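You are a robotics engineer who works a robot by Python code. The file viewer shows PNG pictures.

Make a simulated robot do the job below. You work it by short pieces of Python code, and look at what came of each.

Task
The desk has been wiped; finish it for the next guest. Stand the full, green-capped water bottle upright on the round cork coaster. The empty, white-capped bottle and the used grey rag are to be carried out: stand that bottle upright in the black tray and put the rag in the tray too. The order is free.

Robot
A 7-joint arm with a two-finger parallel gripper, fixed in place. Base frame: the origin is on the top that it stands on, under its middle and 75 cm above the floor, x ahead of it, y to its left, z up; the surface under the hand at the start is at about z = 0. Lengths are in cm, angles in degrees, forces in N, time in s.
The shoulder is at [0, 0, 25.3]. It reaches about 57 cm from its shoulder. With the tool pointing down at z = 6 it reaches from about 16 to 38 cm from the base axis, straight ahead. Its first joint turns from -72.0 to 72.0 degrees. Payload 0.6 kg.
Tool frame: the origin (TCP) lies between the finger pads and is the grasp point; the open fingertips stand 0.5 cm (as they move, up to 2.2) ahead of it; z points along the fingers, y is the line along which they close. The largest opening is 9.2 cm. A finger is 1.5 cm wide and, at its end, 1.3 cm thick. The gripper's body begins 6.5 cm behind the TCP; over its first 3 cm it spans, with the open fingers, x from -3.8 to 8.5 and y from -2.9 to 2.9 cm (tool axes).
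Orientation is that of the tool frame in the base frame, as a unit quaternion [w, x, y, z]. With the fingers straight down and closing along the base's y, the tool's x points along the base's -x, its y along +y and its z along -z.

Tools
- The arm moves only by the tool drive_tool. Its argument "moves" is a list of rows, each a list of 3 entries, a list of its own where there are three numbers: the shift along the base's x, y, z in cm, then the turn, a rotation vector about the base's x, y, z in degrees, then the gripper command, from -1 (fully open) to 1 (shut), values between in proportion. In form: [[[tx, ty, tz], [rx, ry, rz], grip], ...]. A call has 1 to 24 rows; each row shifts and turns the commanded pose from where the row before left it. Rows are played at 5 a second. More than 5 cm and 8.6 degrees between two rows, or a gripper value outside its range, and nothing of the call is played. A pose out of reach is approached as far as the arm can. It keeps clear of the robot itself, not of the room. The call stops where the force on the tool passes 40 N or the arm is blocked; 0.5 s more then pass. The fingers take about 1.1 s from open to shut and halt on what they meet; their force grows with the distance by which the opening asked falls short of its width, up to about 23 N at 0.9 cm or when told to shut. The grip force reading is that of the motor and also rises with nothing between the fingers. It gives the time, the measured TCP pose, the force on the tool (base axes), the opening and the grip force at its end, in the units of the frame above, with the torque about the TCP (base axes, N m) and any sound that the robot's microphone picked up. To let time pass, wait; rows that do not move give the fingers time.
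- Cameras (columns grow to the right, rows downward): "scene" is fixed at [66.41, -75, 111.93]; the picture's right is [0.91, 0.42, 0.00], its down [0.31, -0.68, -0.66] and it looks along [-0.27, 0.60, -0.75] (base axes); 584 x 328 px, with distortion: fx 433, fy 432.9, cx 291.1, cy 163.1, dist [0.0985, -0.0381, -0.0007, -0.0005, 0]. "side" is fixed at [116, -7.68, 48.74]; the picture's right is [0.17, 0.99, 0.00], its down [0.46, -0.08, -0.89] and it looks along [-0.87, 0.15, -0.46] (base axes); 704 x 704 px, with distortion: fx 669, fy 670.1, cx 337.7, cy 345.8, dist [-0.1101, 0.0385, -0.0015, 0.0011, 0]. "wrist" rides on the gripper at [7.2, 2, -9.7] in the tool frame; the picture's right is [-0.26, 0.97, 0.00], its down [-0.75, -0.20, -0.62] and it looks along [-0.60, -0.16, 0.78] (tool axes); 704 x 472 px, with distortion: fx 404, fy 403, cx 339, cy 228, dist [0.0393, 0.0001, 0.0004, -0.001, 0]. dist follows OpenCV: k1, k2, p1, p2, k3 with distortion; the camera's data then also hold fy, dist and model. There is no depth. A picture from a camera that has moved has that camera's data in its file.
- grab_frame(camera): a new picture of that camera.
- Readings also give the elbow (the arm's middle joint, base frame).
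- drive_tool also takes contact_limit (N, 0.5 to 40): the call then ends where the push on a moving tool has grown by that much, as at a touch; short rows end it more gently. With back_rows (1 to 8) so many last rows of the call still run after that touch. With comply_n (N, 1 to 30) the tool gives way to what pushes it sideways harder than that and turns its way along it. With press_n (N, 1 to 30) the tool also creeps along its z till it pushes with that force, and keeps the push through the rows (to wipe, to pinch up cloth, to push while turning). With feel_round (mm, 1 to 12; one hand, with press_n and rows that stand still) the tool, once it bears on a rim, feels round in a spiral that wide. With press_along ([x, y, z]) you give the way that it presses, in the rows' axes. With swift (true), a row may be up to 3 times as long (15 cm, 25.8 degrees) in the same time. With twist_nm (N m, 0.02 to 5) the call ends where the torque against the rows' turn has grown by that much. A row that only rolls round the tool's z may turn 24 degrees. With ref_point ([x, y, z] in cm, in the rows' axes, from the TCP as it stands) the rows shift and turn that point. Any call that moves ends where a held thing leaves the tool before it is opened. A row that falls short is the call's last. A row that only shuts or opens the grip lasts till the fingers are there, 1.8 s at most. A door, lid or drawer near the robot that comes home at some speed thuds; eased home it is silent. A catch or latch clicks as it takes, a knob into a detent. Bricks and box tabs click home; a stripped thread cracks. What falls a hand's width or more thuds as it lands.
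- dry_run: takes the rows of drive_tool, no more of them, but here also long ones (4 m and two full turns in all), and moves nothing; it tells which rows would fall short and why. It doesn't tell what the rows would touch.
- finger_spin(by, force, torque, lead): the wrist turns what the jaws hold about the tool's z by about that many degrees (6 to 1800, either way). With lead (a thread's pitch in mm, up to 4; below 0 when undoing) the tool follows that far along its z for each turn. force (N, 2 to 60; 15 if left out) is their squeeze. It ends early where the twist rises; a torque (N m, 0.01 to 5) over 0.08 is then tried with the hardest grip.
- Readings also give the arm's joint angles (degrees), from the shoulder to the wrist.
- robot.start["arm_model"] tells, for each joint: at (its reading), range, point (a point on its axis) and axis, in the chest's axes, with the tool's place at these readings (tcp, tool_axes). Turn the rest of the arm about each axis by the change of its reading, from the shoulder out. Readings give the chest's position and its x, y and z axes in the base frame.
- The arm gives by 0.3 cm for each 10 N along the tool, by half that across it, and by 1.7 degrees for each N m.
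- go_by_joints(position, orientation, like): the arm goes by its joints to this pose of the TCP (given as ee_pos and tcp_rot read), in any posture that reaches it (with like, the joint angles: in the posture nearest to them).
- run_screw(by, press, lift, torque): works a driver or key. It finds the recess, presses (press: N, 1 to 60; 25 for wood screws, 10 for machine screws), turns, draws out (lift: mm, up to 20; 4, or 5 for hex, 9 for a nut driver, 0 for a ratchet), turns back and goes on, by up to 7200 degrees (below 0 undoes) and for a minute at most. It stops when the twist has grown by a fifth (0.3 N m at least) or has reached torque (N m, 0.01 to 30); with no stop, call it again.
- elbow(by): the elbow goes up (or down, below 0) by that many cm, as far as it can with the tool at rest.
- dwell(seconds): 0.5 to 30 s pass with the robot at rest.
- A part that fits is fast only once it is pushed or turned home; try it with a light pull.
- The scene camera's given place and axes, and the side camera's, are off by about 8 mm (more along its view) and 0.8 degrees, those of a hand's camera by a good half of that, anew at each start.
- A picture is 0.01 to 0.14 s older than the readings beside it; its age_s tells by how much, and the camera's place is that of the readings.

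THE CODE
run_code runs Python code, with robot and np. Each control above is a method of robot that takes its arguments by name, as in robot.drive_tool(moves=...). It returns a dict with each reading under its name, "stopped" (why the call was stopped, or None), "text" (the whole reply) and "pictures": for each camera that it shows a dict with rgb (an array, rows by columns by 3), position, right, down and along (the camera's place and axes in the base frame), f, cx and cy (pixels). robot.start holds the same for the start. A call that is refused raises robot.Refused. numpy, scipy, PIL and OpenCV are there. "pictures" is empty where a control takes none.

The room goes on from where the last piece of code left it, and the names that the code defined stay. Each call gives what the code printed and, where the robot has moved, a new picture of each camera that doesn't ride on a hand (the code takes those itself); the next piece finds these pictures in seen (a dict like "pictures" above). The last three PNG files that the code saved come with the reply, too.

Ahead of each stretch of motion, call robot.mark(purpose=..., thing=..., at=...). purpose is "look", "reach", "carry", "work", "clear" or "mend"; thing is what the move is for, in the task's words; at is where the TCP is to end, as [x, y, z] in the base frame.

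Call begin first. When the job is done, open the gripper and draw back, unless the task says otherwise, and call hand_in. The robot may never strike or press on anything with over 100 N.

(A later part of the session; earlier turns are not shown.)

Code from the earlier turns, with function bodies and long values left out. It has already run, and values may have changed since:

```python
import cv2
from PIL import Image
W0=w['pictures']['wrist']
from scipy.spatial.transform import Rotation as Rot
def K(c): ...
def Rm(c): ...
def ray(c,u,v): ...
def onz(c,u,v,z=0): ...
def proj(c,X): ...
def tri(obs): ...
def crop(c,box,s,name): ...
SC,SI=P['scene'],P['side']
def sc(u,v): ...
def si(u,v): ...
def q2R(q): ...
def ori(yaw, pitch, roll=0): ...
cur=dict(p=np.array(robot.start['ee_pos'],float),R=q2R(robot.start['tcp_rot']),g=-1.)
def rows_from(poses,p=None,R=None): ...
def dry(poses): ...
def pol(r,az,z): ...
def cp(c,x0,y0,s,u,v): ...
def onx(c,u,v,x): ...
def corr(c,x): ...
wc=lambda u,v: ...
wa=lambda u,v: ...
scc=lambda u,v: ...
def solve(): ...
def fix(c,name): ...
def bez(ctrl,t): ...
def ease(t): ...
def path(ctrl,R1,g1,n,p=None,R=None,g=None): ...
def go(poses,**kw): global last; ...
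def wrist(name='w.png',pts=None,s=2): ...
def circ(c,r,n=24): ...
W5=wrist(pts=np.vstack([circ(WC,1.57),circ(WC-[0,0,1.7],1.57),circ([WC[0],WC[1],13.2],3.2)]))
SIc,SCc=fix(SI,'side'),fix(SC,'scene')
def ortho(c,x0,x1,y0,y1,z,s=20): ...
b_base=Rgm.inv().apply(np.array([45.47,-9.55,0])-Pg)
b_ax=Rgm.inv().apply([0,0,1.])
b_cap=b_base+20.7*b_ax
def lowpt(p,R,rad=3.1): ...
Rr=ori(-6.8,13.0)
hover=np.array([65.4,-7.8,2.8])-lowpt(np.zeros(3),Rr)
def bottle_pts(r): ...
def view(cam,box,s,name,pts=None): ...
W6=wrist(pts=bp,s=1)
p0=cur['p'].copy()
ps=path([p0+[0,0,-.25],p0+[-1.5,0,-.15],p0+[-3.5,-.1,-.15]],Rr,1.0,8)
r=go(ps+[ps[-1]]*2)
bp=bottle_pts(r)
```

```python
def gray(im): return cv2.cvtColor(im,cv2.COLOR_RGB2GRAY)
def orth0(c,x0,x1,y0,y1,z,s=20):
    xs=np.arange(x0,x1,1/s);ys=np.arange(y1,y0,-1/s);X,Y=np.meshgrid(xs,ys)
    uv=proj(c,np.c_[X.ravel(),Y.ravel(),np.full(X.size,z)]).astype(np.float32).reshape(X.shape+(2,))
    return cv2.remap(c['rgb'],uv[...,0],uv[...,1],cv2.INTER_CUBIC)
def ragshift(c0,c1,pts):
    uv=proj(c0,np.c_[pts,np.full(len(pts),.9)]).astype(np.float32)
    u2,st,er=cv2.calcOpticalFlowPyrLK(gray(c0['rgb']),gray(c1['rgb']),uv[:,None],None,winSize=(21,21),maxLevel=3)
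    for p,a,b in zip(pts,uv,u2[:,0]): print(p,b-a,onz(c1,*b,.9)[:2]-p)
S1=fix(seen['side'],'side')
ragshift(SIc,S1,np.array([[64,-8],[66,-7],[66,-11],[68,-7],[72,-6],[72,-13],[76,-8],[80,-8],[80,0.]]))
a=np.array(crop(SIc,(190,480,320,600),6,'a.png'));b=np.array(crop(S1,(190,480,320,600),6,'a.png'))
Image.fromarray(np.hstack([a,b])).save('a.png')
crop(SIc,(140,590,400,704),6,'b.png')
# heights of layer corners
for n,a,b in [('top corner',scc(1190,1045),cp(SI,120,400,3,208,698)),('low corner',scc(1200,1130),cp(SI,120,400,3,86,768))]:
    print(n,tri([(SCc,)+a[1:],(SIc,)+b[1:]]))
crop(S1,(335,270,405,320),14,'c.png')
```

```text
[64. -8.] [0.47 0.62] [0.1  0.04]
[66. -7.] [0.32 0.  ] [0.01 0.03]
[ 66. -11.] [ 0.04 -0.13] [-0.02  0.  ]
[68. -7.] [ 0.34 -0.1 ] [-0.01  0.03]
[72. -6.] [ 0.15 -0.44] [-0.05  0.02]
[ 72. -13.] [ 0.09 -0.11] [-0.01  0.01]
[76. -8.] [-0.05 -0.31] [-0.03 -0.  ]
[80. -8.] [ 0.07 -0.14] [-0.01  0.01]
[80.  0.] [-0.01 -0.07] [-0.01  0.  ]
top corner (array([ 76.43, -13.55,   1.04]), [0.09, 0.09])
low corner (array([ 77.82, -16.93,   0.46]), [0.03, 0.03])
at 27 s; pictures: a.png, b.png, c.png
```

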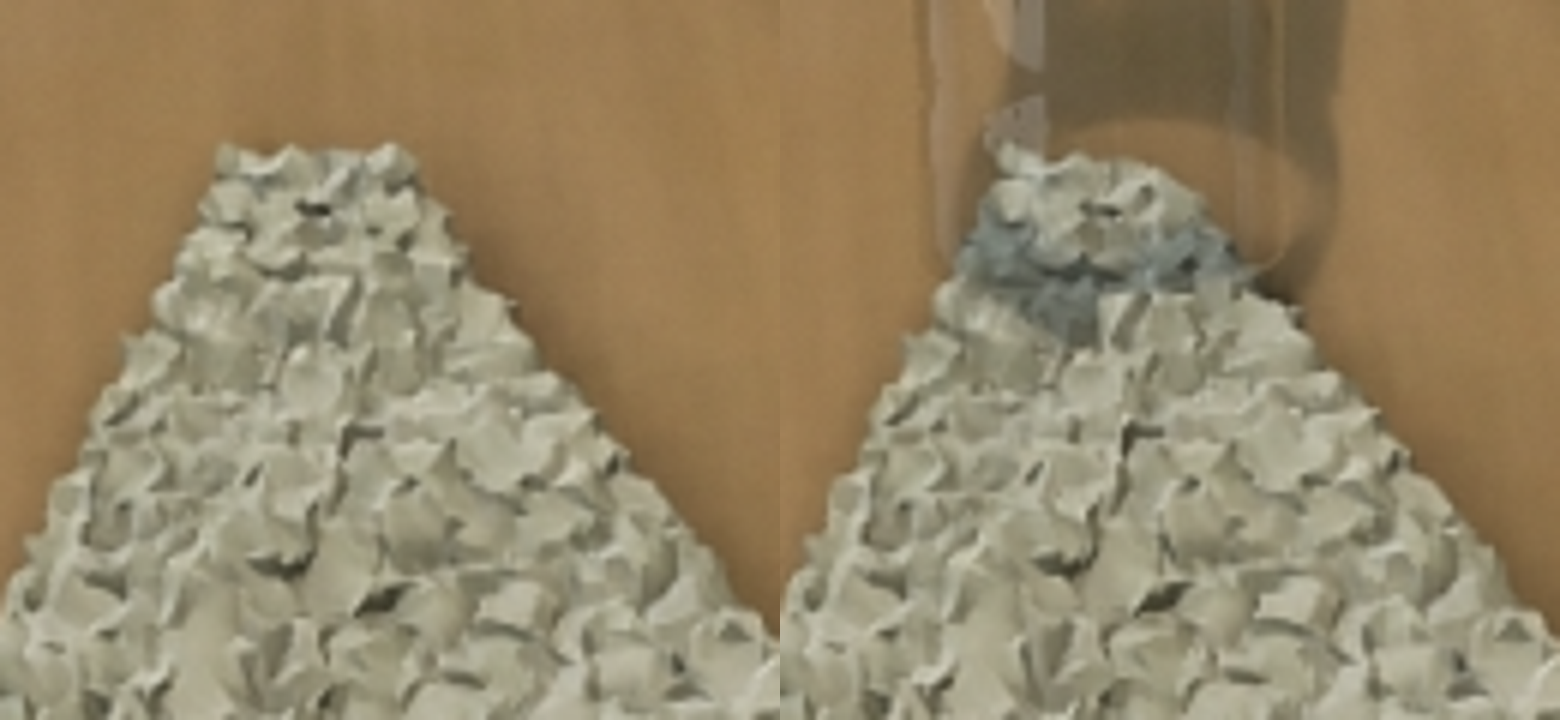

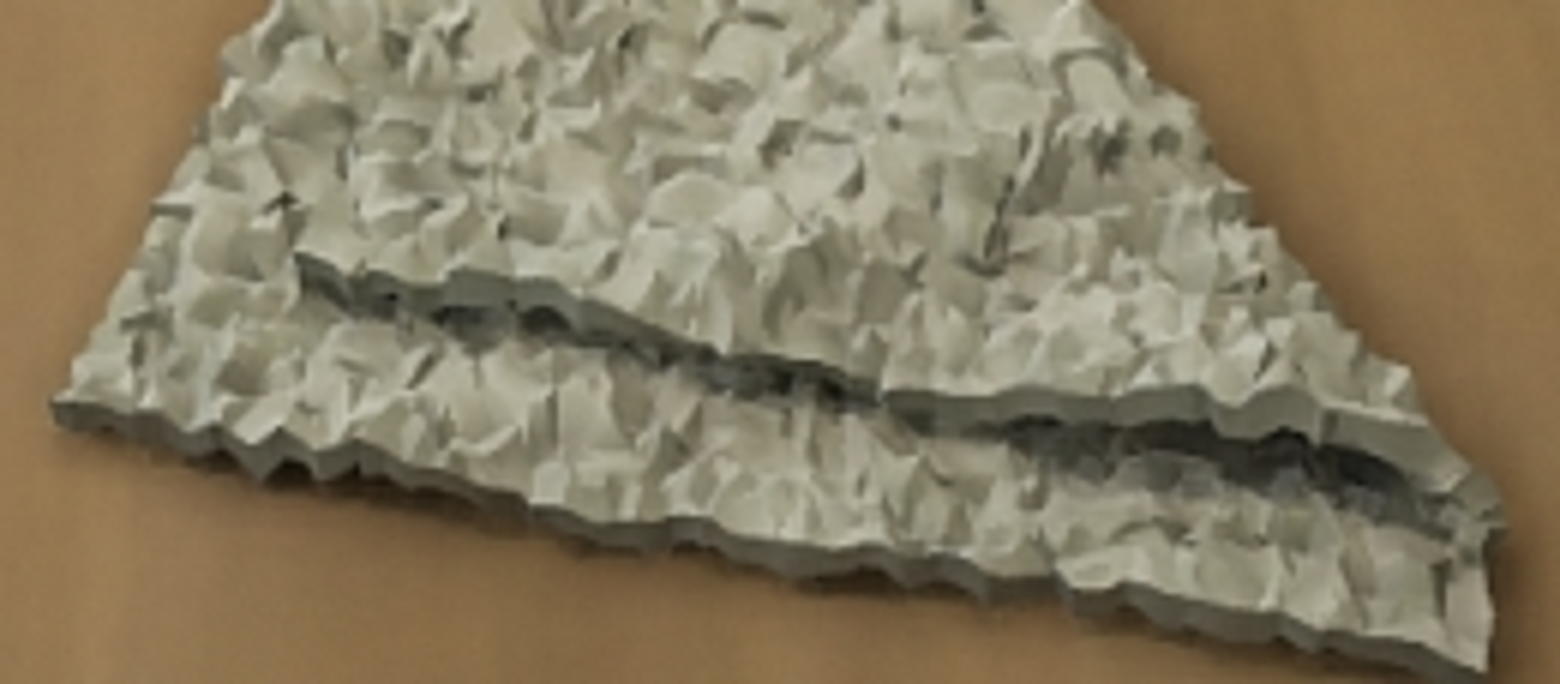

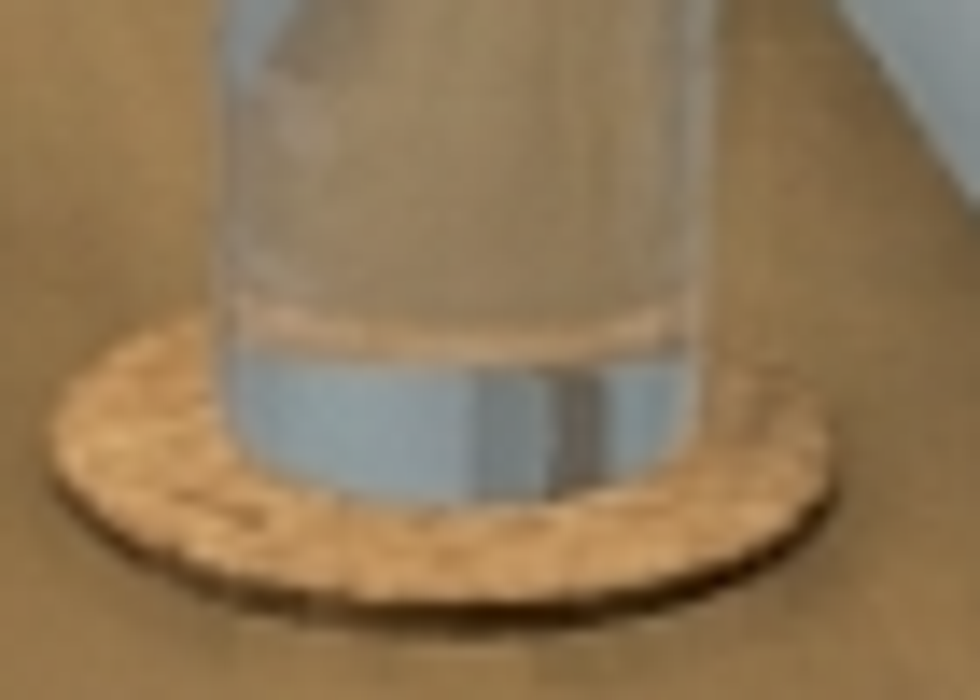

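```python
Rr2=ori(-6.8,10.0)
def tcp_for(c,R): return np.array(c,float)-lowpt(np.zeros(3),R)
tg=tcp_for([66.9,-7.7,0.12],Rr2); print(tg,np.hypot(*tg[:2]))
c0=lowpt(cur['p'],cur['R']);print(c0)
def rimpath(ctrl,R1,n,c0=None,R0_=None):
    R0_=cur['R'] if R0_ is None else R0_
    c0=lowpt(cur['p'],cur['R']) if c0 is None else c0
    return [(tcp_for(c,R),R,1.0) for c,R,g in path(ctrl,R1,1.0,n,p=c0,R=R0_)]
ps=rimpath([c0+[0,0,3.5],[66.9,-7.7,4.2],[66.9,-7.7,1.5],[66.9,-7.7,0.12]],Rr2,14)
t=robot.dry_run(moves=rows_from(ps))['text'];print(t)
if t.startswith('every'):
    robot.mark(purpose='mend',thing='used grey rag (pin it again, more firmly)',at=tg.round(1).tolist())
    r=go(ps+[ps[-1]]*3)
    bp=bottle_pts(r);print(lowpt(np.array(r['ee_pos']),q2R(r['tcp_rot'])))
    W7=wrist(pts=bp,s=1)
    S2=view('side',(170,470,350,620),6,'a.png',bp)
```

```text
[55.91 -6.4  18.41] 56.28009160120411
[61.9 -7.9  0.4]
every row is in reach
t: 30.7
ee_pos: [55.78, -6.5, 18.51]
tcp_rot: [0.643, 0.047, 0.763, -0.037]
wrist_force: [0.4, 0.6, 2.1]
mean force: [-0.79, 0.2, 2.39]
moment: [0.0, -0.18, 0.02]
gripper_width: 2.99
grip_force: 22.7
joint angles: [10.9, 86.8, 28.5, 19.4, 2.5, -6.0, -27.9]
elbow: [18.94, -2.57, 24.09]
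joints allow a turn about the tool's z of: [0.0, 0.0]
chest position: [-0.1, 0.04, 25.42]
chest axes: [[1.0, 0.0, 0.0], [0.0, 1.0, 0.0], [0.0, 0.0, 1.0]]
[66.84 -7.77  0.27]
at 31 s; pictures: scene, side, w.png, a.png
```

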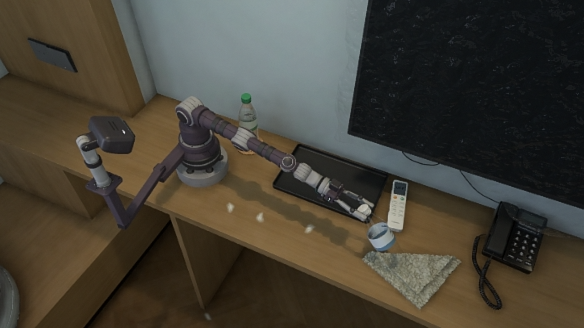

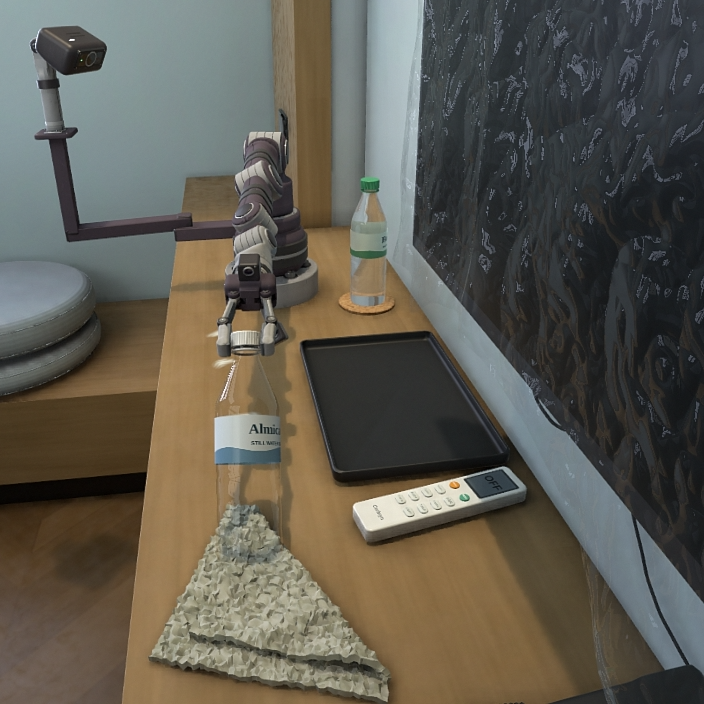

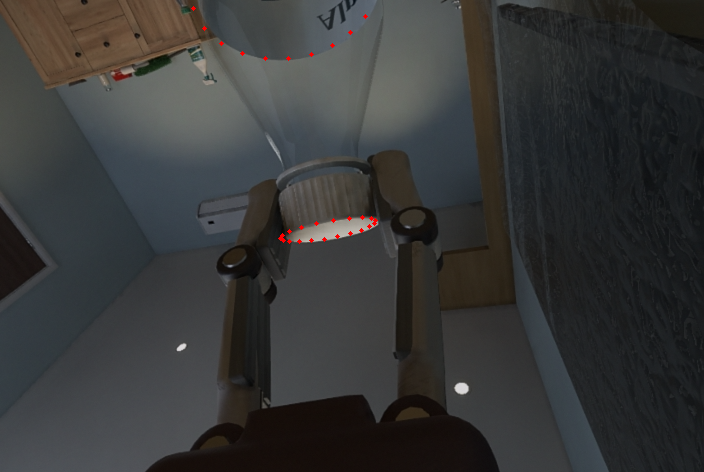

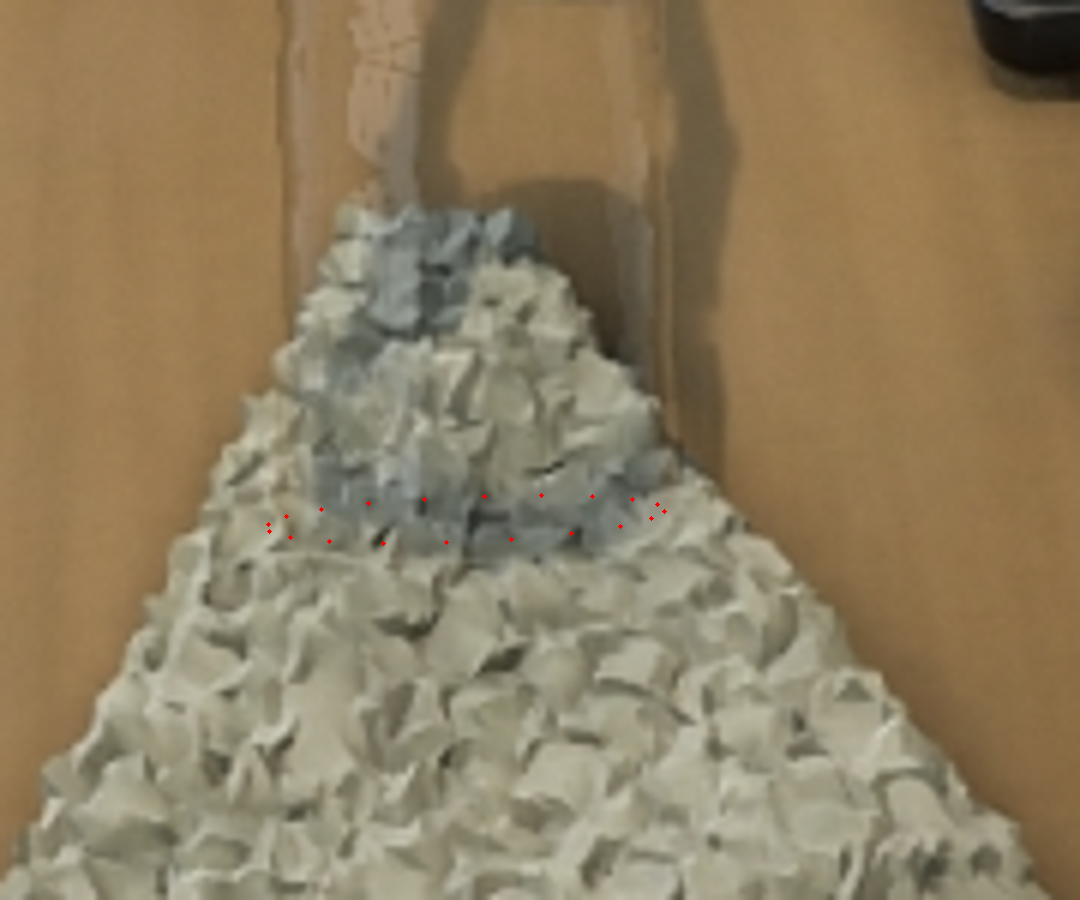

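```python
robot.mark(purpose='work',thing='used grey rag (draw it into reach with the empty bottle)',at=(cur['p']+[-4.2,0,-.15]).round(1).tolist())
p0=cur['p'].copy()
ps=[(p0+[-d,0,-.15],Rr2,1.0) for d in (.3,1.5,3.1,4.2)]
r=go(ps+[ps[-1]]*2)
bp=bottle_pts(r);print(lowpt(np.array(r['ee_pos']),q2R(r['tcp_rot'])))
W7=wrist(pts=bp,s=1)
S3=view('side',(120,400,420,704),3,'a.png',bp);view('scene',(300,170,480,320),6,'b.png',bp);
RP=np.array([[66,-7],[66,-11],[68,-7],[72,-6],[72,-13],[76,-8],[80,-8],[80,0.]])
ragshift(SIc,S3,RP)
```

```text
t: 32.0
ee_pos: [51.75, -6.63, 18.28]
tcp_rot: [0.642, 0.046, 0.765, -0.037]
wrist_force: [0.5, 0.8, 0.8]
mean force: [-0.3, 0.22, 1.08]
moment: [0.02, -0.12, 0.0]
gripper_width: 2.99
grip_force: 23.0
joint angles: [22.8, 66.7, 28.8, 66.6, 1.2, -29.9, -25.8]
elbow: [16.84, -6.08, 30.87]
joints allow a turn about the tool's z of: [300.0, -300.0]
chest position: [-0.1, 0.04, 25.42]
chest axes: [[1.0, 0.0, 0.0], [0.0, 1.0, 0.0], [0.0, 0.0, 1.0]]
[62.74 -7.89 -0.01]
[66. -7.] [ 0.54 -0.53] [-0.07  0.06]
[ 66. -11.] [ 0.28 -0.88] [-0.12  0.03]
[68. -7.] [ 0.7  -0.66] [-0.08  0.07]
[72. -6.] [ 0.36 -1.46] [-0.17  0.05]
[ 72. -13.] [ 0.4  -0.42] [-0.05  0.04]
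[76. -8.] [ 0.14 -1.21] [-0.13  0.02]
[80. -8.] [ 0.23 -0.51] [-0.05  0.02]
[80.  0.] [ 0.01 -0.41] [-0.04  0.01]
at 32 s; pictures: scene, side, w.png, a.png, b.png
```

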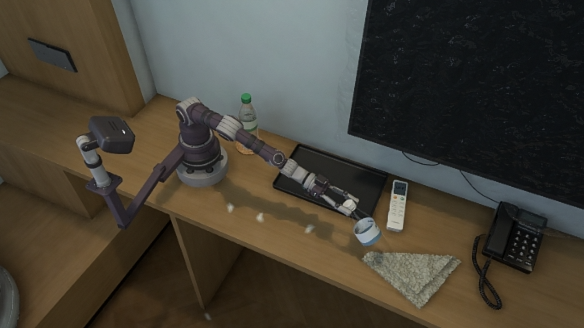

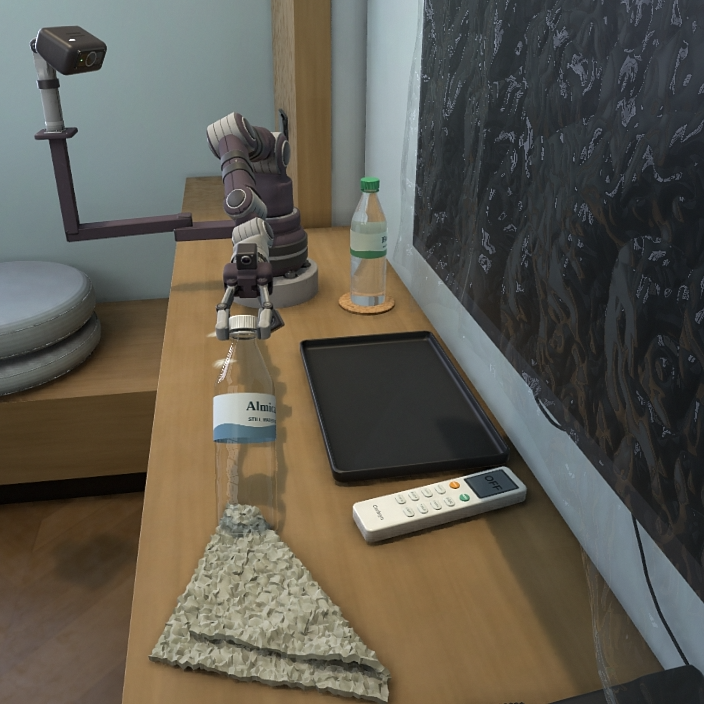

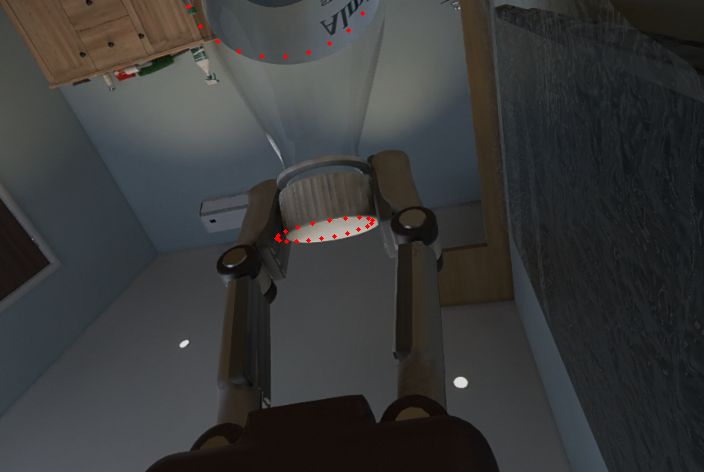

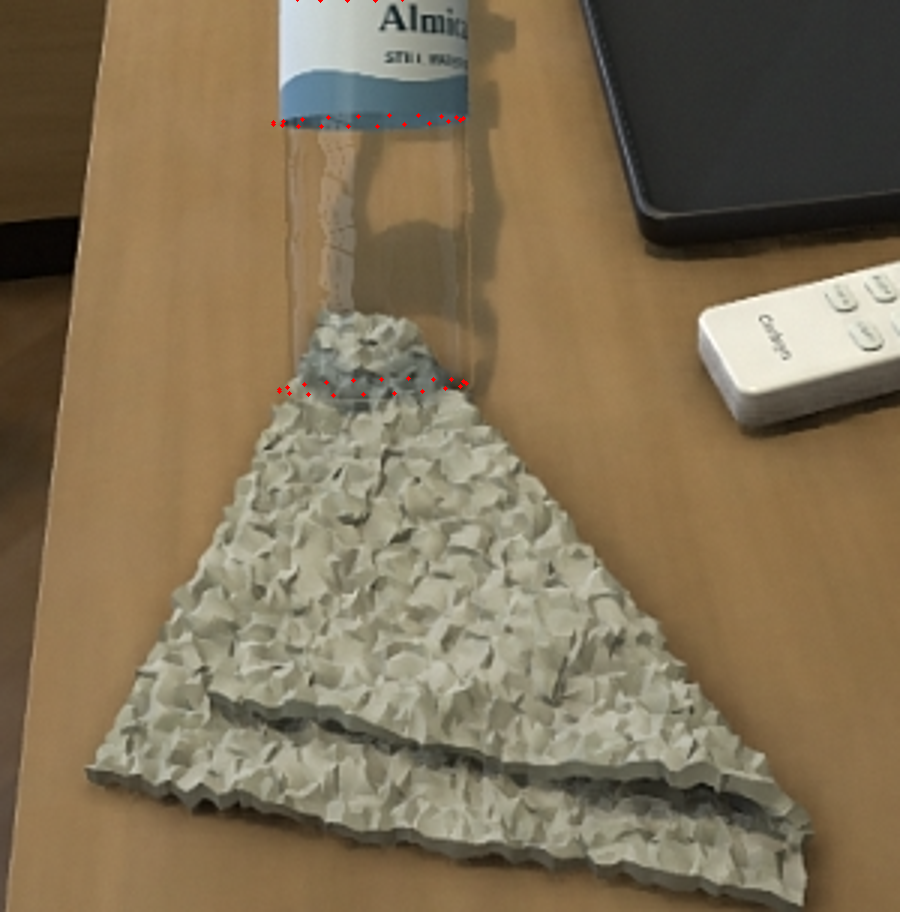

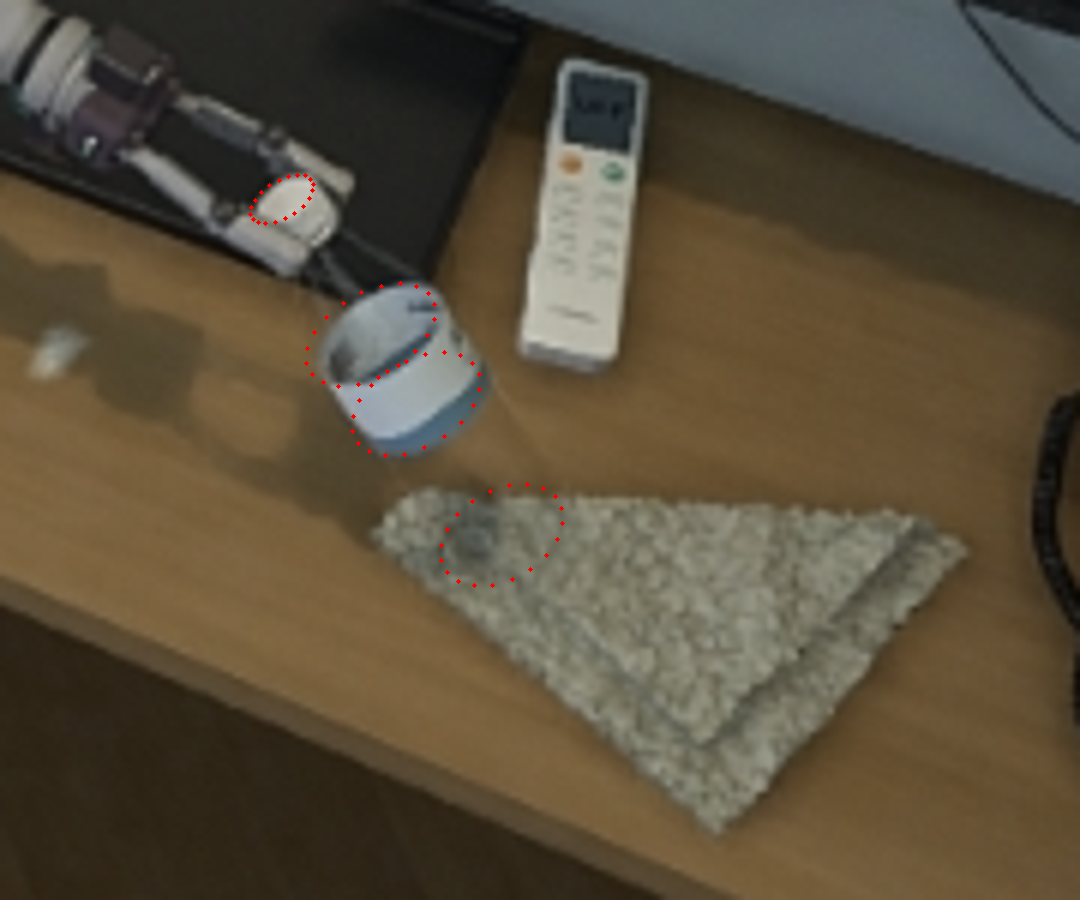

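```python
Rs=q2R(robot.start['tcp_rot']);ps_=np.array(robot.start['ee_pos'])
WT=dict(W0);WT['position']=Rs.inv().apply(np.array(W0['position'])-ps_)
for k in('right','down','along'):WT[k]=Rs.inv().apply(W0[k])
print(WT['position']); WT['position']=np.array([7.2,2,-9.7]); WT=fix(WT,'wrist')
b_base0,b_ax0,b_cap0=b_base.copy(),b_ax.copy(),b_cap.copy()
def ring(delta,h,rad,n=120,sh=(0,0,0)):
    Rd=Rot.from_euler('y',-delta,degrees=True);a=Rd.apply(b_ax0);c=b_cap0+np.array(sh)+(h-20.7)*a
    u=np.cross(a,[0,1,0]);u/=np.linalg.norm(u);v=np.cross(a,u)
    return np.array([c+rad*(np.cos(t)*u+np.sin(t)*v) for t in np.linspace(0,2*np.pi,n,endpoint=False)])
for d in (0,1,2,3,4): 
    q=proj(WT,ring(d,13.2,3.2));print(d,q[q[:,1].argmax()])
def arc(c,x0=268,x1=296,y0=45,y1=110):
    g=c['rgb'][y0:y1,x0:x1].astype(float).mean(1); d=np.abs(g[2:]-g[:-2]).sum(1); i=d.argmax()
    w=d[max(i-2,0):i+3];return y0+1+(w*np.arange(max(i-2,0),i+3)).sum()/w.sum()
print(arc(W5),arc(W6),arc(W7))
Image.fromarray(np.hstack([np.array(crop(c,(180,0,420,260),3,'a.png')) for c in (W6,W7)])).save('a.png')
```

```text
[ 7.3   1.84 -9.48]
0 [275.9   57.47]
1 [277.14  60.23]
2 [282.23  62.99]
3 [283.41  65.75]
4 [284.59  68.52]
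57.99506694855532 57.19403268719118 63.78291079812206
at 32 s; pictures: a.png
```

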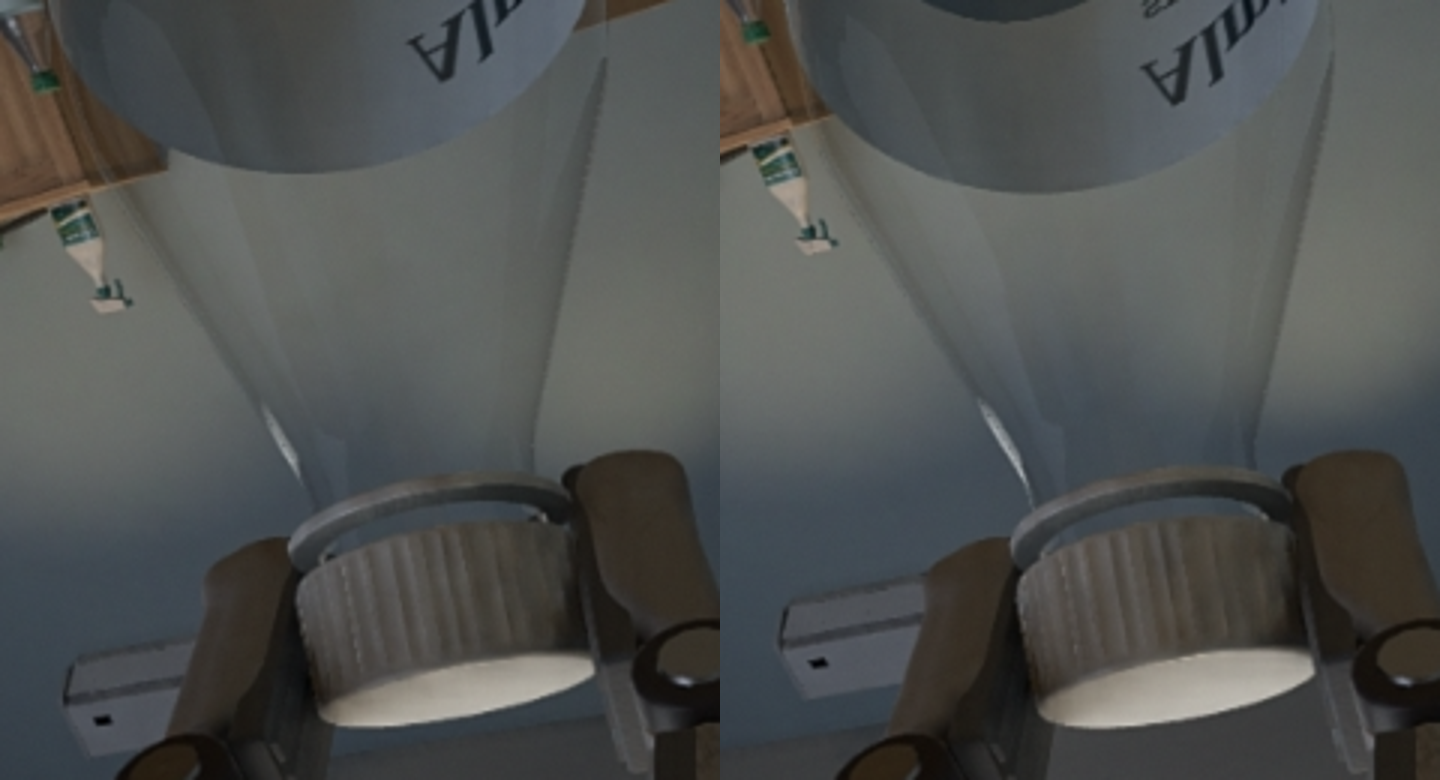

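```python
def setpivot(delta):
    global b_ax,b_base
    b_ax=Rot.from_euler('y',-delta,degrees=True).apply(b_ax0); b_base=b_cap0-20.7*b_ax
setpivot(2.3)
Rr3=ori(0,2.5)
c0=lowpt(cur['p'],cur['R']);print(c0)
ce=np.array([69.4,0.0,0.45])
ps=rimpath([c0+[0,0,4.5],[67,-3.5,4.5],ce+[0,0,3.5],ce],Rr3,13)
print(np.array([lowpt(p,R) for p,R,_ in ps]),ps[-1][0])
dn=[(ps[-1][0]-[0,0,d],Rr3,1.0) for d in (.12,.24,.36,.48,.6)]
t=robot.dry_run(moves=rows_from(ps+dn))['text'];print(t)
if t.startswith('every'):
    robot.mark(purpose='mend',thing='used grey rag (put the bottle rim beside its folded edge)',at=dn[-2][0].round(1).tolist())
    r=go(ps)
    r=go(dn,contact_limit=1.5)
    bp=bottle_pts(r);print(lowpt(np.array(r['ee_pos']),q2R(r['tcp_rot'])))
    W7=wrist(pts=bp,s=1);print(arc(W7))
    S3=view('side',(120,380,480,704),3,'a.png',bp);view('scene',(300,170,480,320),6,'b.png',bp);
```

```text
[63.42 -7.78  0.4 ]
[[63.42 -7.78  0.7 ]
 [63.5  -7.69  1.43]
 [63.76 -7.36  2.34]
 [64.3  -6.7   3.17]
 [65.11 -5.69  3.73]
 [66.11 -4.42  3.97]
 [67.14 -3.08  3.86]
 [68.05 -1.87  3.46]
 [68.73 -0.94  2.82]
 [69.15 -0.36  2.04]
 [69.34 -0.08  1.27]
 [69.4  -0.01  0.68]
 [69.4   0.    0.45]] [55.39 -0.01 16.62]
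every row is in reach
t: 35.1
ee_pos: [55.23, 0.06, 16.56]
tcp_rot: [0.69, 0.001, 0.724, -0.002]
wrist_force: [0.3, 0.2, -0.8]
moment: [0.0, 0.04, 0.0]
gripper_width: 2.99
grip_force: 23.2
joint angles: [7.7, 87.5, 25.9, 32.8, -4.9, -24.7, -28.4]
elbow: [19.03, -1.65, 24.02]
joints allow a turn about the tool's z of: [320.0, -320.0]
chest position: [-0.1, 0.04, 25.42]
chest axes: [[1.0, 0.0, 0.0], [0.0, 1.0, 0.0], [0.0, 0.0, 1.0]]
t: 36.6
ee_pos: [55.48, 0.04, 16.1]
tcp_rot: [0.69, 0.001, 0.723, -0.002]
wrist_force: [-0.4, 0.3, 2.0]
moment: [-0.01, -0.06, 0.02]
gripper_width: 2.99
grip_force: 22.6
joint angles: [6.5, 90.8, 25.5, 27.1, -5.3, -22.6, -28.1]
elbow: [18.91, -1.13, 22.9]
joints allow a turn about the tool's z of: [320.0, -320.0]
chest position: [-0.1, 0.04, 25.42]
chest axes: [[1.0, 0.0, 0.0], [0.0, 1.0, 0.0], [0.0, 0.0, 1.0]]
[69.44 -0.02 -0.11]
63.36189818014283
at 37 s; pictures: scene, side, w.png, a.png, b.png
```

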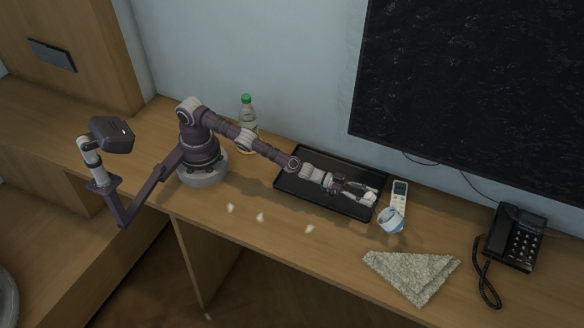

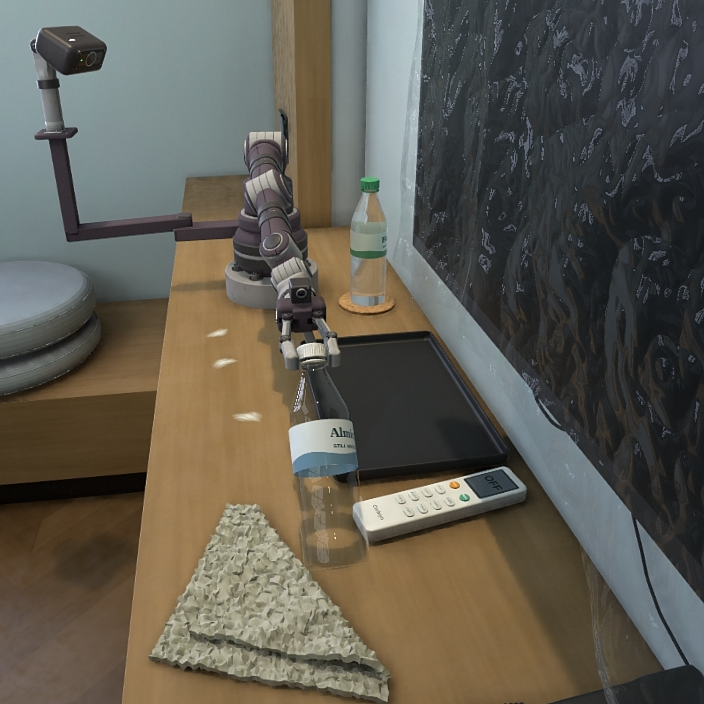

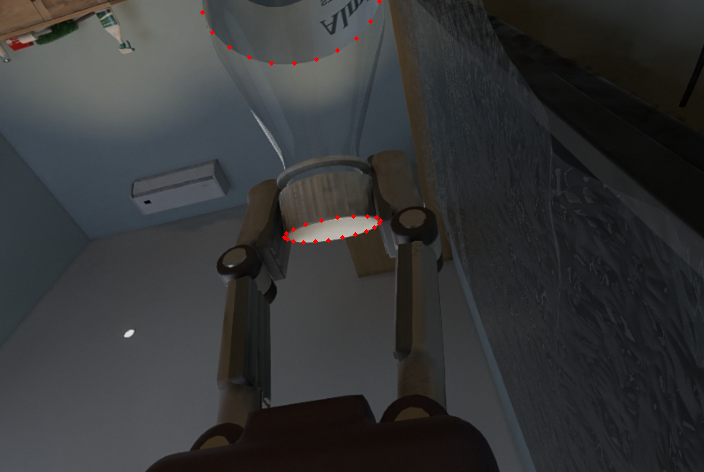

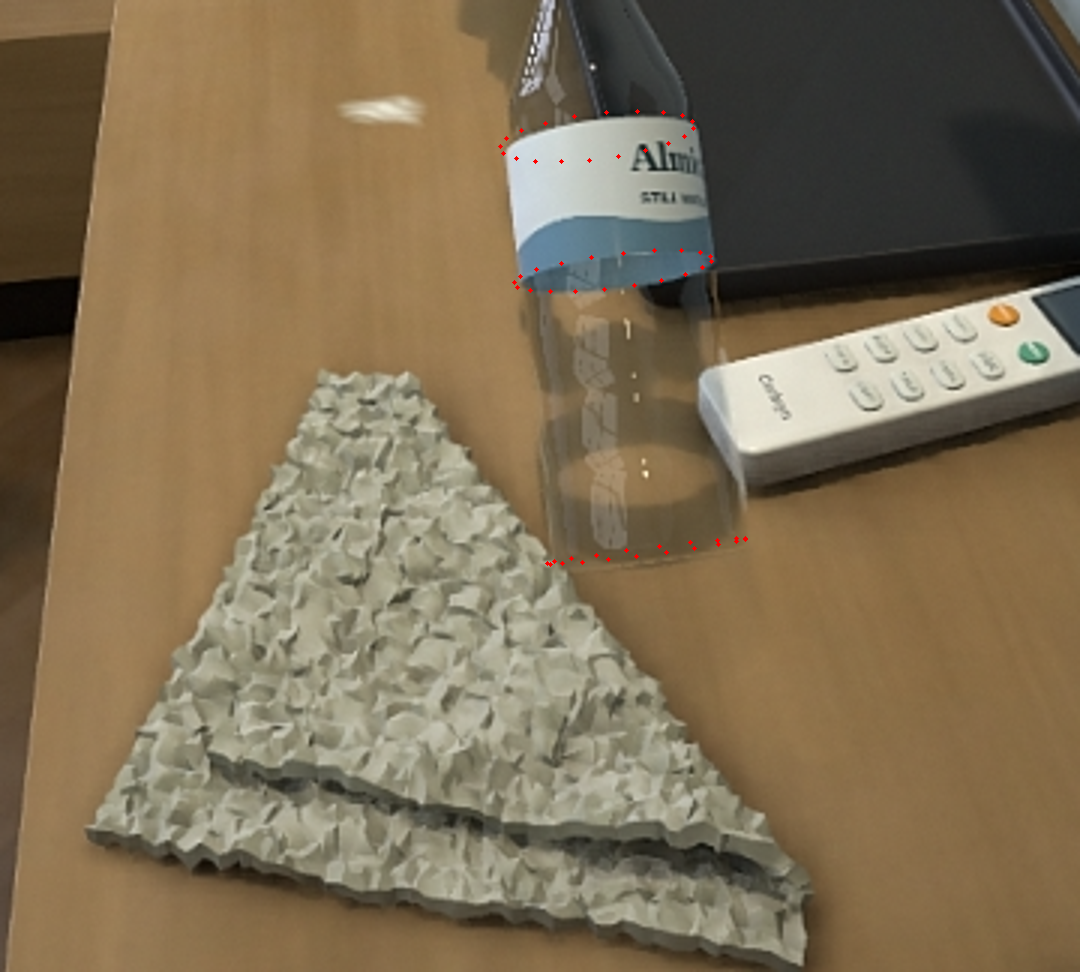

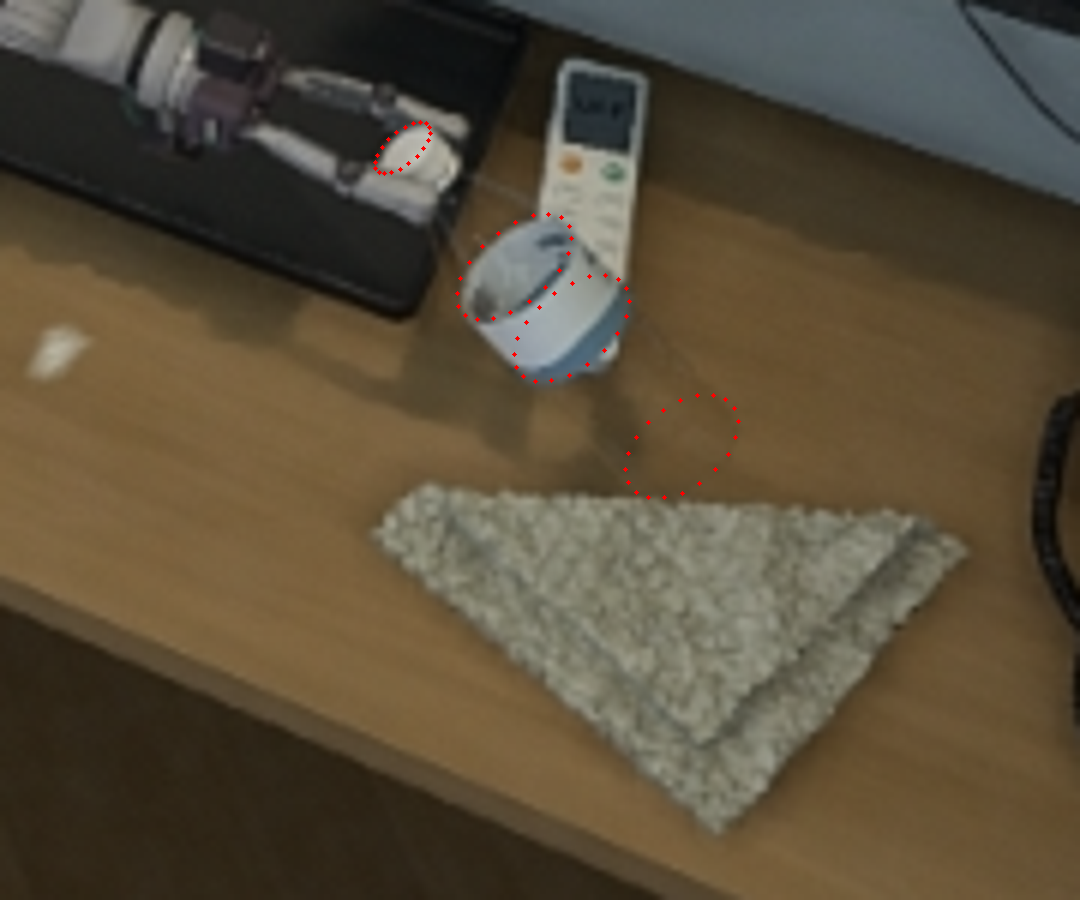

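```python
c0=lowpt(cur['p'],cur['R']);print(c0)
ps=rimpath([[69.4,-1.8,0.12],[67.6,-3.2,0.05],[65.6,-5.3,0.05]],ori(-2,2.5),9)
robot.mark(purpose='work',thing='used grey rag (rake it into reach by its folded edge)',at=ps[-1][0].round(1).tolist())
r=go(ps)
def state(r,x0=40,x1=95):
    global S3,S4,W7
    bp=bottle_pts(r);lp=lowpt(np.array(r['ee_pos']),q2R(r['tcp_rot']));print('rim',lp)
    W7=robot.grab_frame(camera='wrist')['pictures']['wrist'];print('pivot',(arc(W7)-57.3)/2.76)
    S3=view('side',(100,350,460,704),3,'a.png',bp);S4=fix(robot.grab_frame(camera='scene')['pictures']['scene'],'scene')
    ims=[ortho(c,x0,x1,-23,8,.8) for c in (S3,S4)]
    for im in ims:
        cv2.circle(im,(int((lp[0]-x0)*20),int((8-lp[1])*20)),5,(0,255,255),-1)
        for q in bp[:20]: cv2.circle(im,(int((q[0]-x0)*20),int((8-q[1])*20)),2,(0,255,255),-1)
    Image.fromarray(np.vstack(ims)).save('b.png')
state(r)
```

```text
[69.4  -0.   -0.15]
t: 38.6
ee_pos: [51.62, -4.74, 16.23]
tcp_rot: [0.69, 0.011, 0.723, -0.01]
wrist_force: [0.6, 1.0, -0.1]
moment: [0.04, -0.01, -0.01]
gripper_width: 2.99
grip_force: 22.4
joint angles: [20.4, 74.8, 21.2, 63.9, -14.4, -39.7, -30.7]
elbow: [18.11, -5.93, 28.18]
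joints allow a turn about the tool's z of: [290.0, -290.0]
chest position: [-0.1, 0.04, 25.42]
chest axes: [[1.0, 0.0, 0.0], [0.0, 1.0, 0.0], [0.0, 0.0, 1.0]]
rim [65.58 -5.13  0.02]
pivot 2.1220973260087233
at 39 s; pictures: scene, side, a.png, b.png
```

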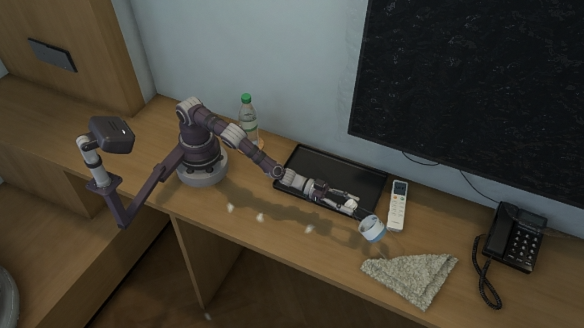

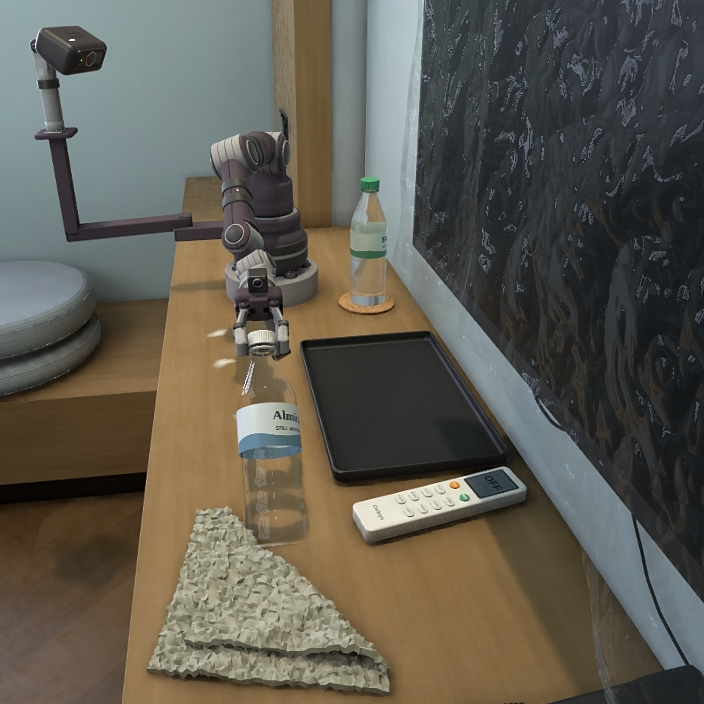

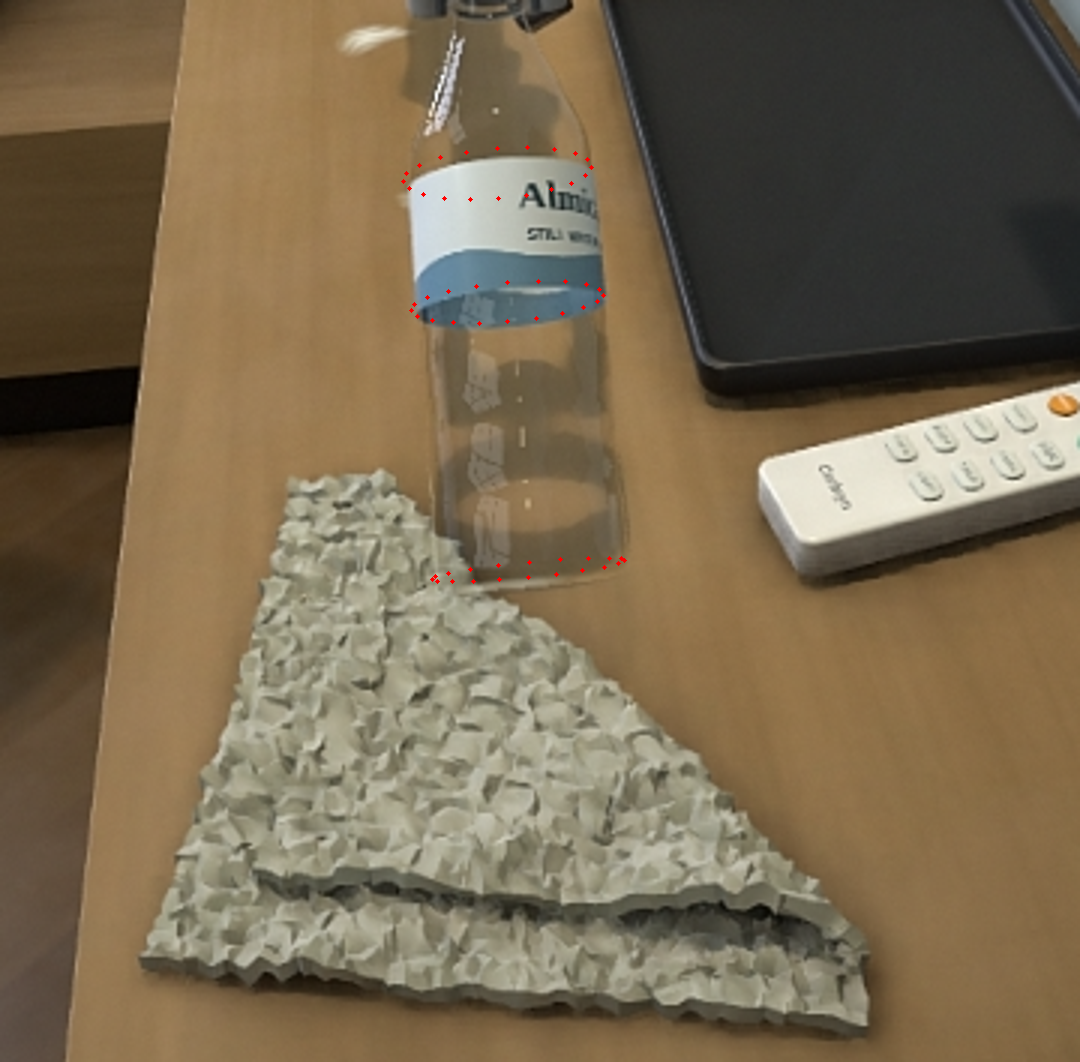

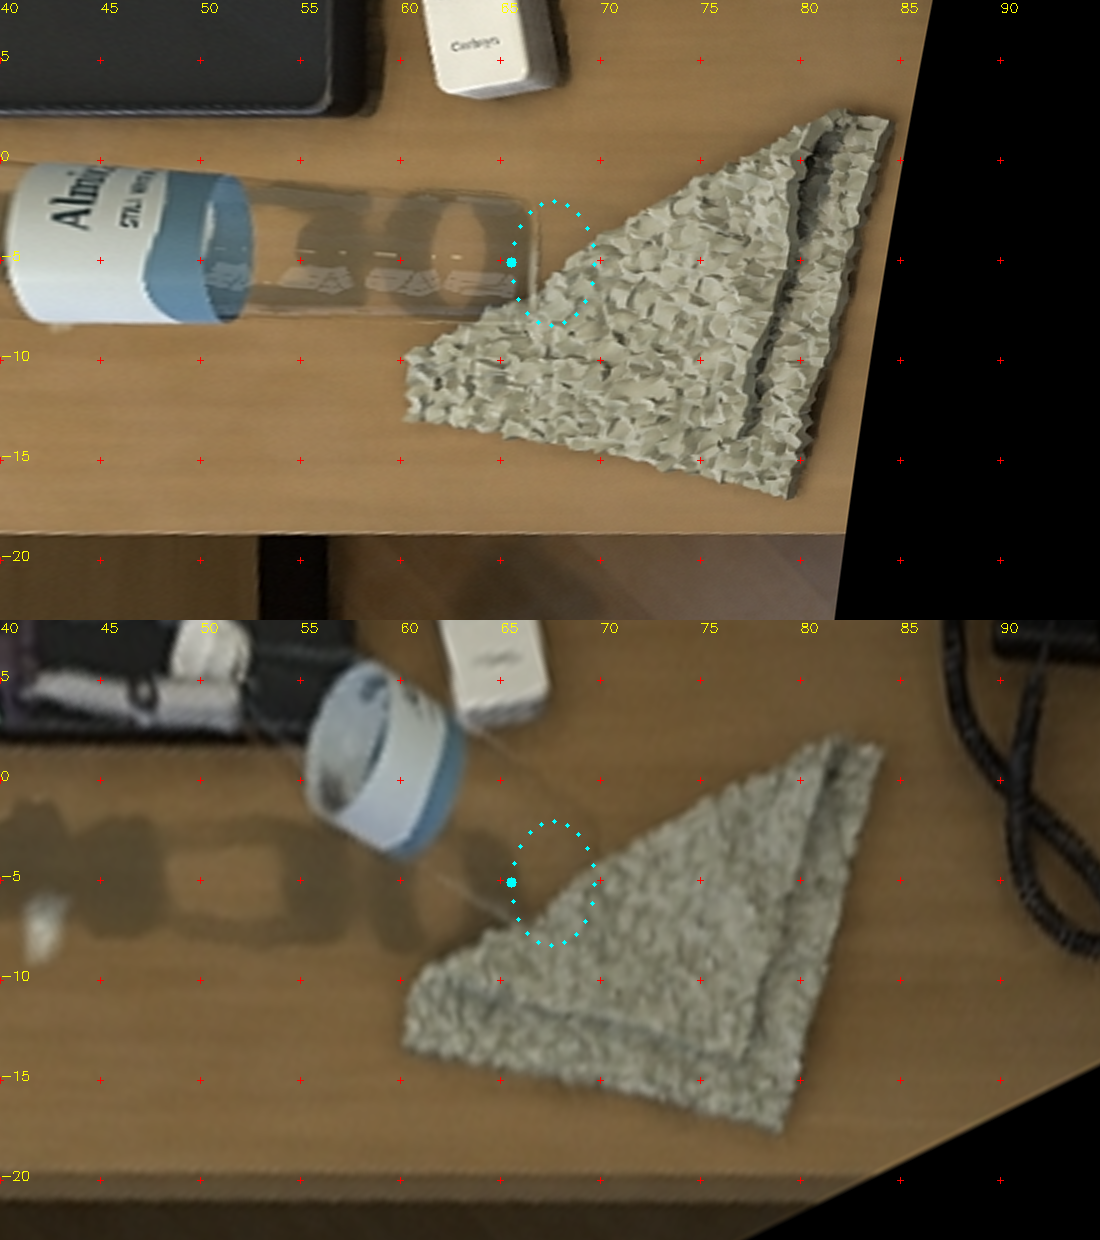

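```python
def track(c0,c1,poly,init=(0,0,0),ctr=(74,-7.3),s=12):
    # rigid fit of the rag between two side pictures, on the desk plane
    x0,x1,y0,y1=30,92,-26,10
    A=gray(orth0(c0,x0,x1,y0,y1,.95,s)).astype(np.float32);B=gray(orth0(c1,x0,x1,y0,y1,.95,s)).astype(np.float32)
    hp=lambda I: cv2.GaussianBlur(I,(0,0),1.5)-cv2.GaussianBlur(I,(0,0),10)
    A,B=hp(A),hp(B);m=np.zeros(A.shape,np.uint8);cv2.fillPoly(m,[np.int32([[(x-x0)*s,(y1-y)*s] for x,y in poly])],1)
    v,u=np.nonzero(m);v,u=v[::3],u[::3];P_=np.c_[x0+u/s,y1-v/s]-ctr;a=A[v,u];a=(a-a.mean())/a.std()
    from scipy.ndimage import map_coordinates
    from scipy.optimize import minimize
    def f(x):
        t=np.radians(x[2]);Q=P_@np.array([[np.cos(t),np.sin(t)],[-np.sin(t),np.cos(t)]])+ctr+x[:2]
        b=map_coordinates(B,[(y1-Q[:,1])*s,(Q[:,0]-x0)*s],order=1);return -np.mean(a*(b-b.mean()))/(b.std()+1e-6)
    best=min(((f(np.array(init)+[i,j,k]),tuple(np.array(init)+[i,j,k])) for i in np.arange(-1.2,1.3,.3) for j in np.arange(-1.2,1.3,.3) for k in np.arange(-6,6.1,2)))
    o=minimize(f,best[1],method='Nelder-Mead',options=dict(initial_simplex=np.array(best[1])+np.array([[0,0,0],[.2,0,0],[0,.2,0],[0,0,1.]])));return o.x,-o.fun
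TOP=[(62,-7.6),(76,-13),(81,0.8)]
print(track(SIc,S3,TOP,(0,-.6,9)))
LOW=np.array([(60,-9.9),(77.9,-16.9),(84.9,1.5),(82.9,2.2),(61,-6.7)]);UP=np.array([(61,-6.7),(61.5,-7.6),(76.4,-13.55),(82.2,1.5),(82.9,2.2)])
def inside(poly,P_): return np.array([cv2.pointPolygonTest(np.float32(poly),(float(x),float(y)),False)>=0 for x,y in P_])
g=np.array([(x,y) for x in np.arange(58,87,.5) for y in np.arange(-18,4,.5)])
M=np.vstack([g[inside(LOW,g)],g[inside(UP,g)]]);G0=M.mean(0);print(G0,len(M)*.25,np.linalg.norm(M-G0,axis=1).mean())
ragshift(SIc,S3,np.array([[72,-6],[72,-13],[76,-8],[80,-8],[80,0.],[77,-15]]))
```

```text
(array([-0.07, -0.75,  8.75]), np.float64(0.86139315366745))
[73.39 -6.95] 385.5 5.980848162817714
[72. -6.] [-11.86  -1.32] [-0.33 -1.07]
[ 72. -13.] [-10.76   7.78] [ 0.77 -0.95]
[76. -8.] [-4.34  0.28] [-0.03 -0.37]
[80. -8.] [0.39 0.96] [0.1  0.02]
[80.  0.] [-1.51 -9.37] [-0.95  0.05]
[ 77. -15.] [-3.31 10.3 ] [ 1.01 -0.24]
at 39 s; pictures: none, as the robot has not moved
```

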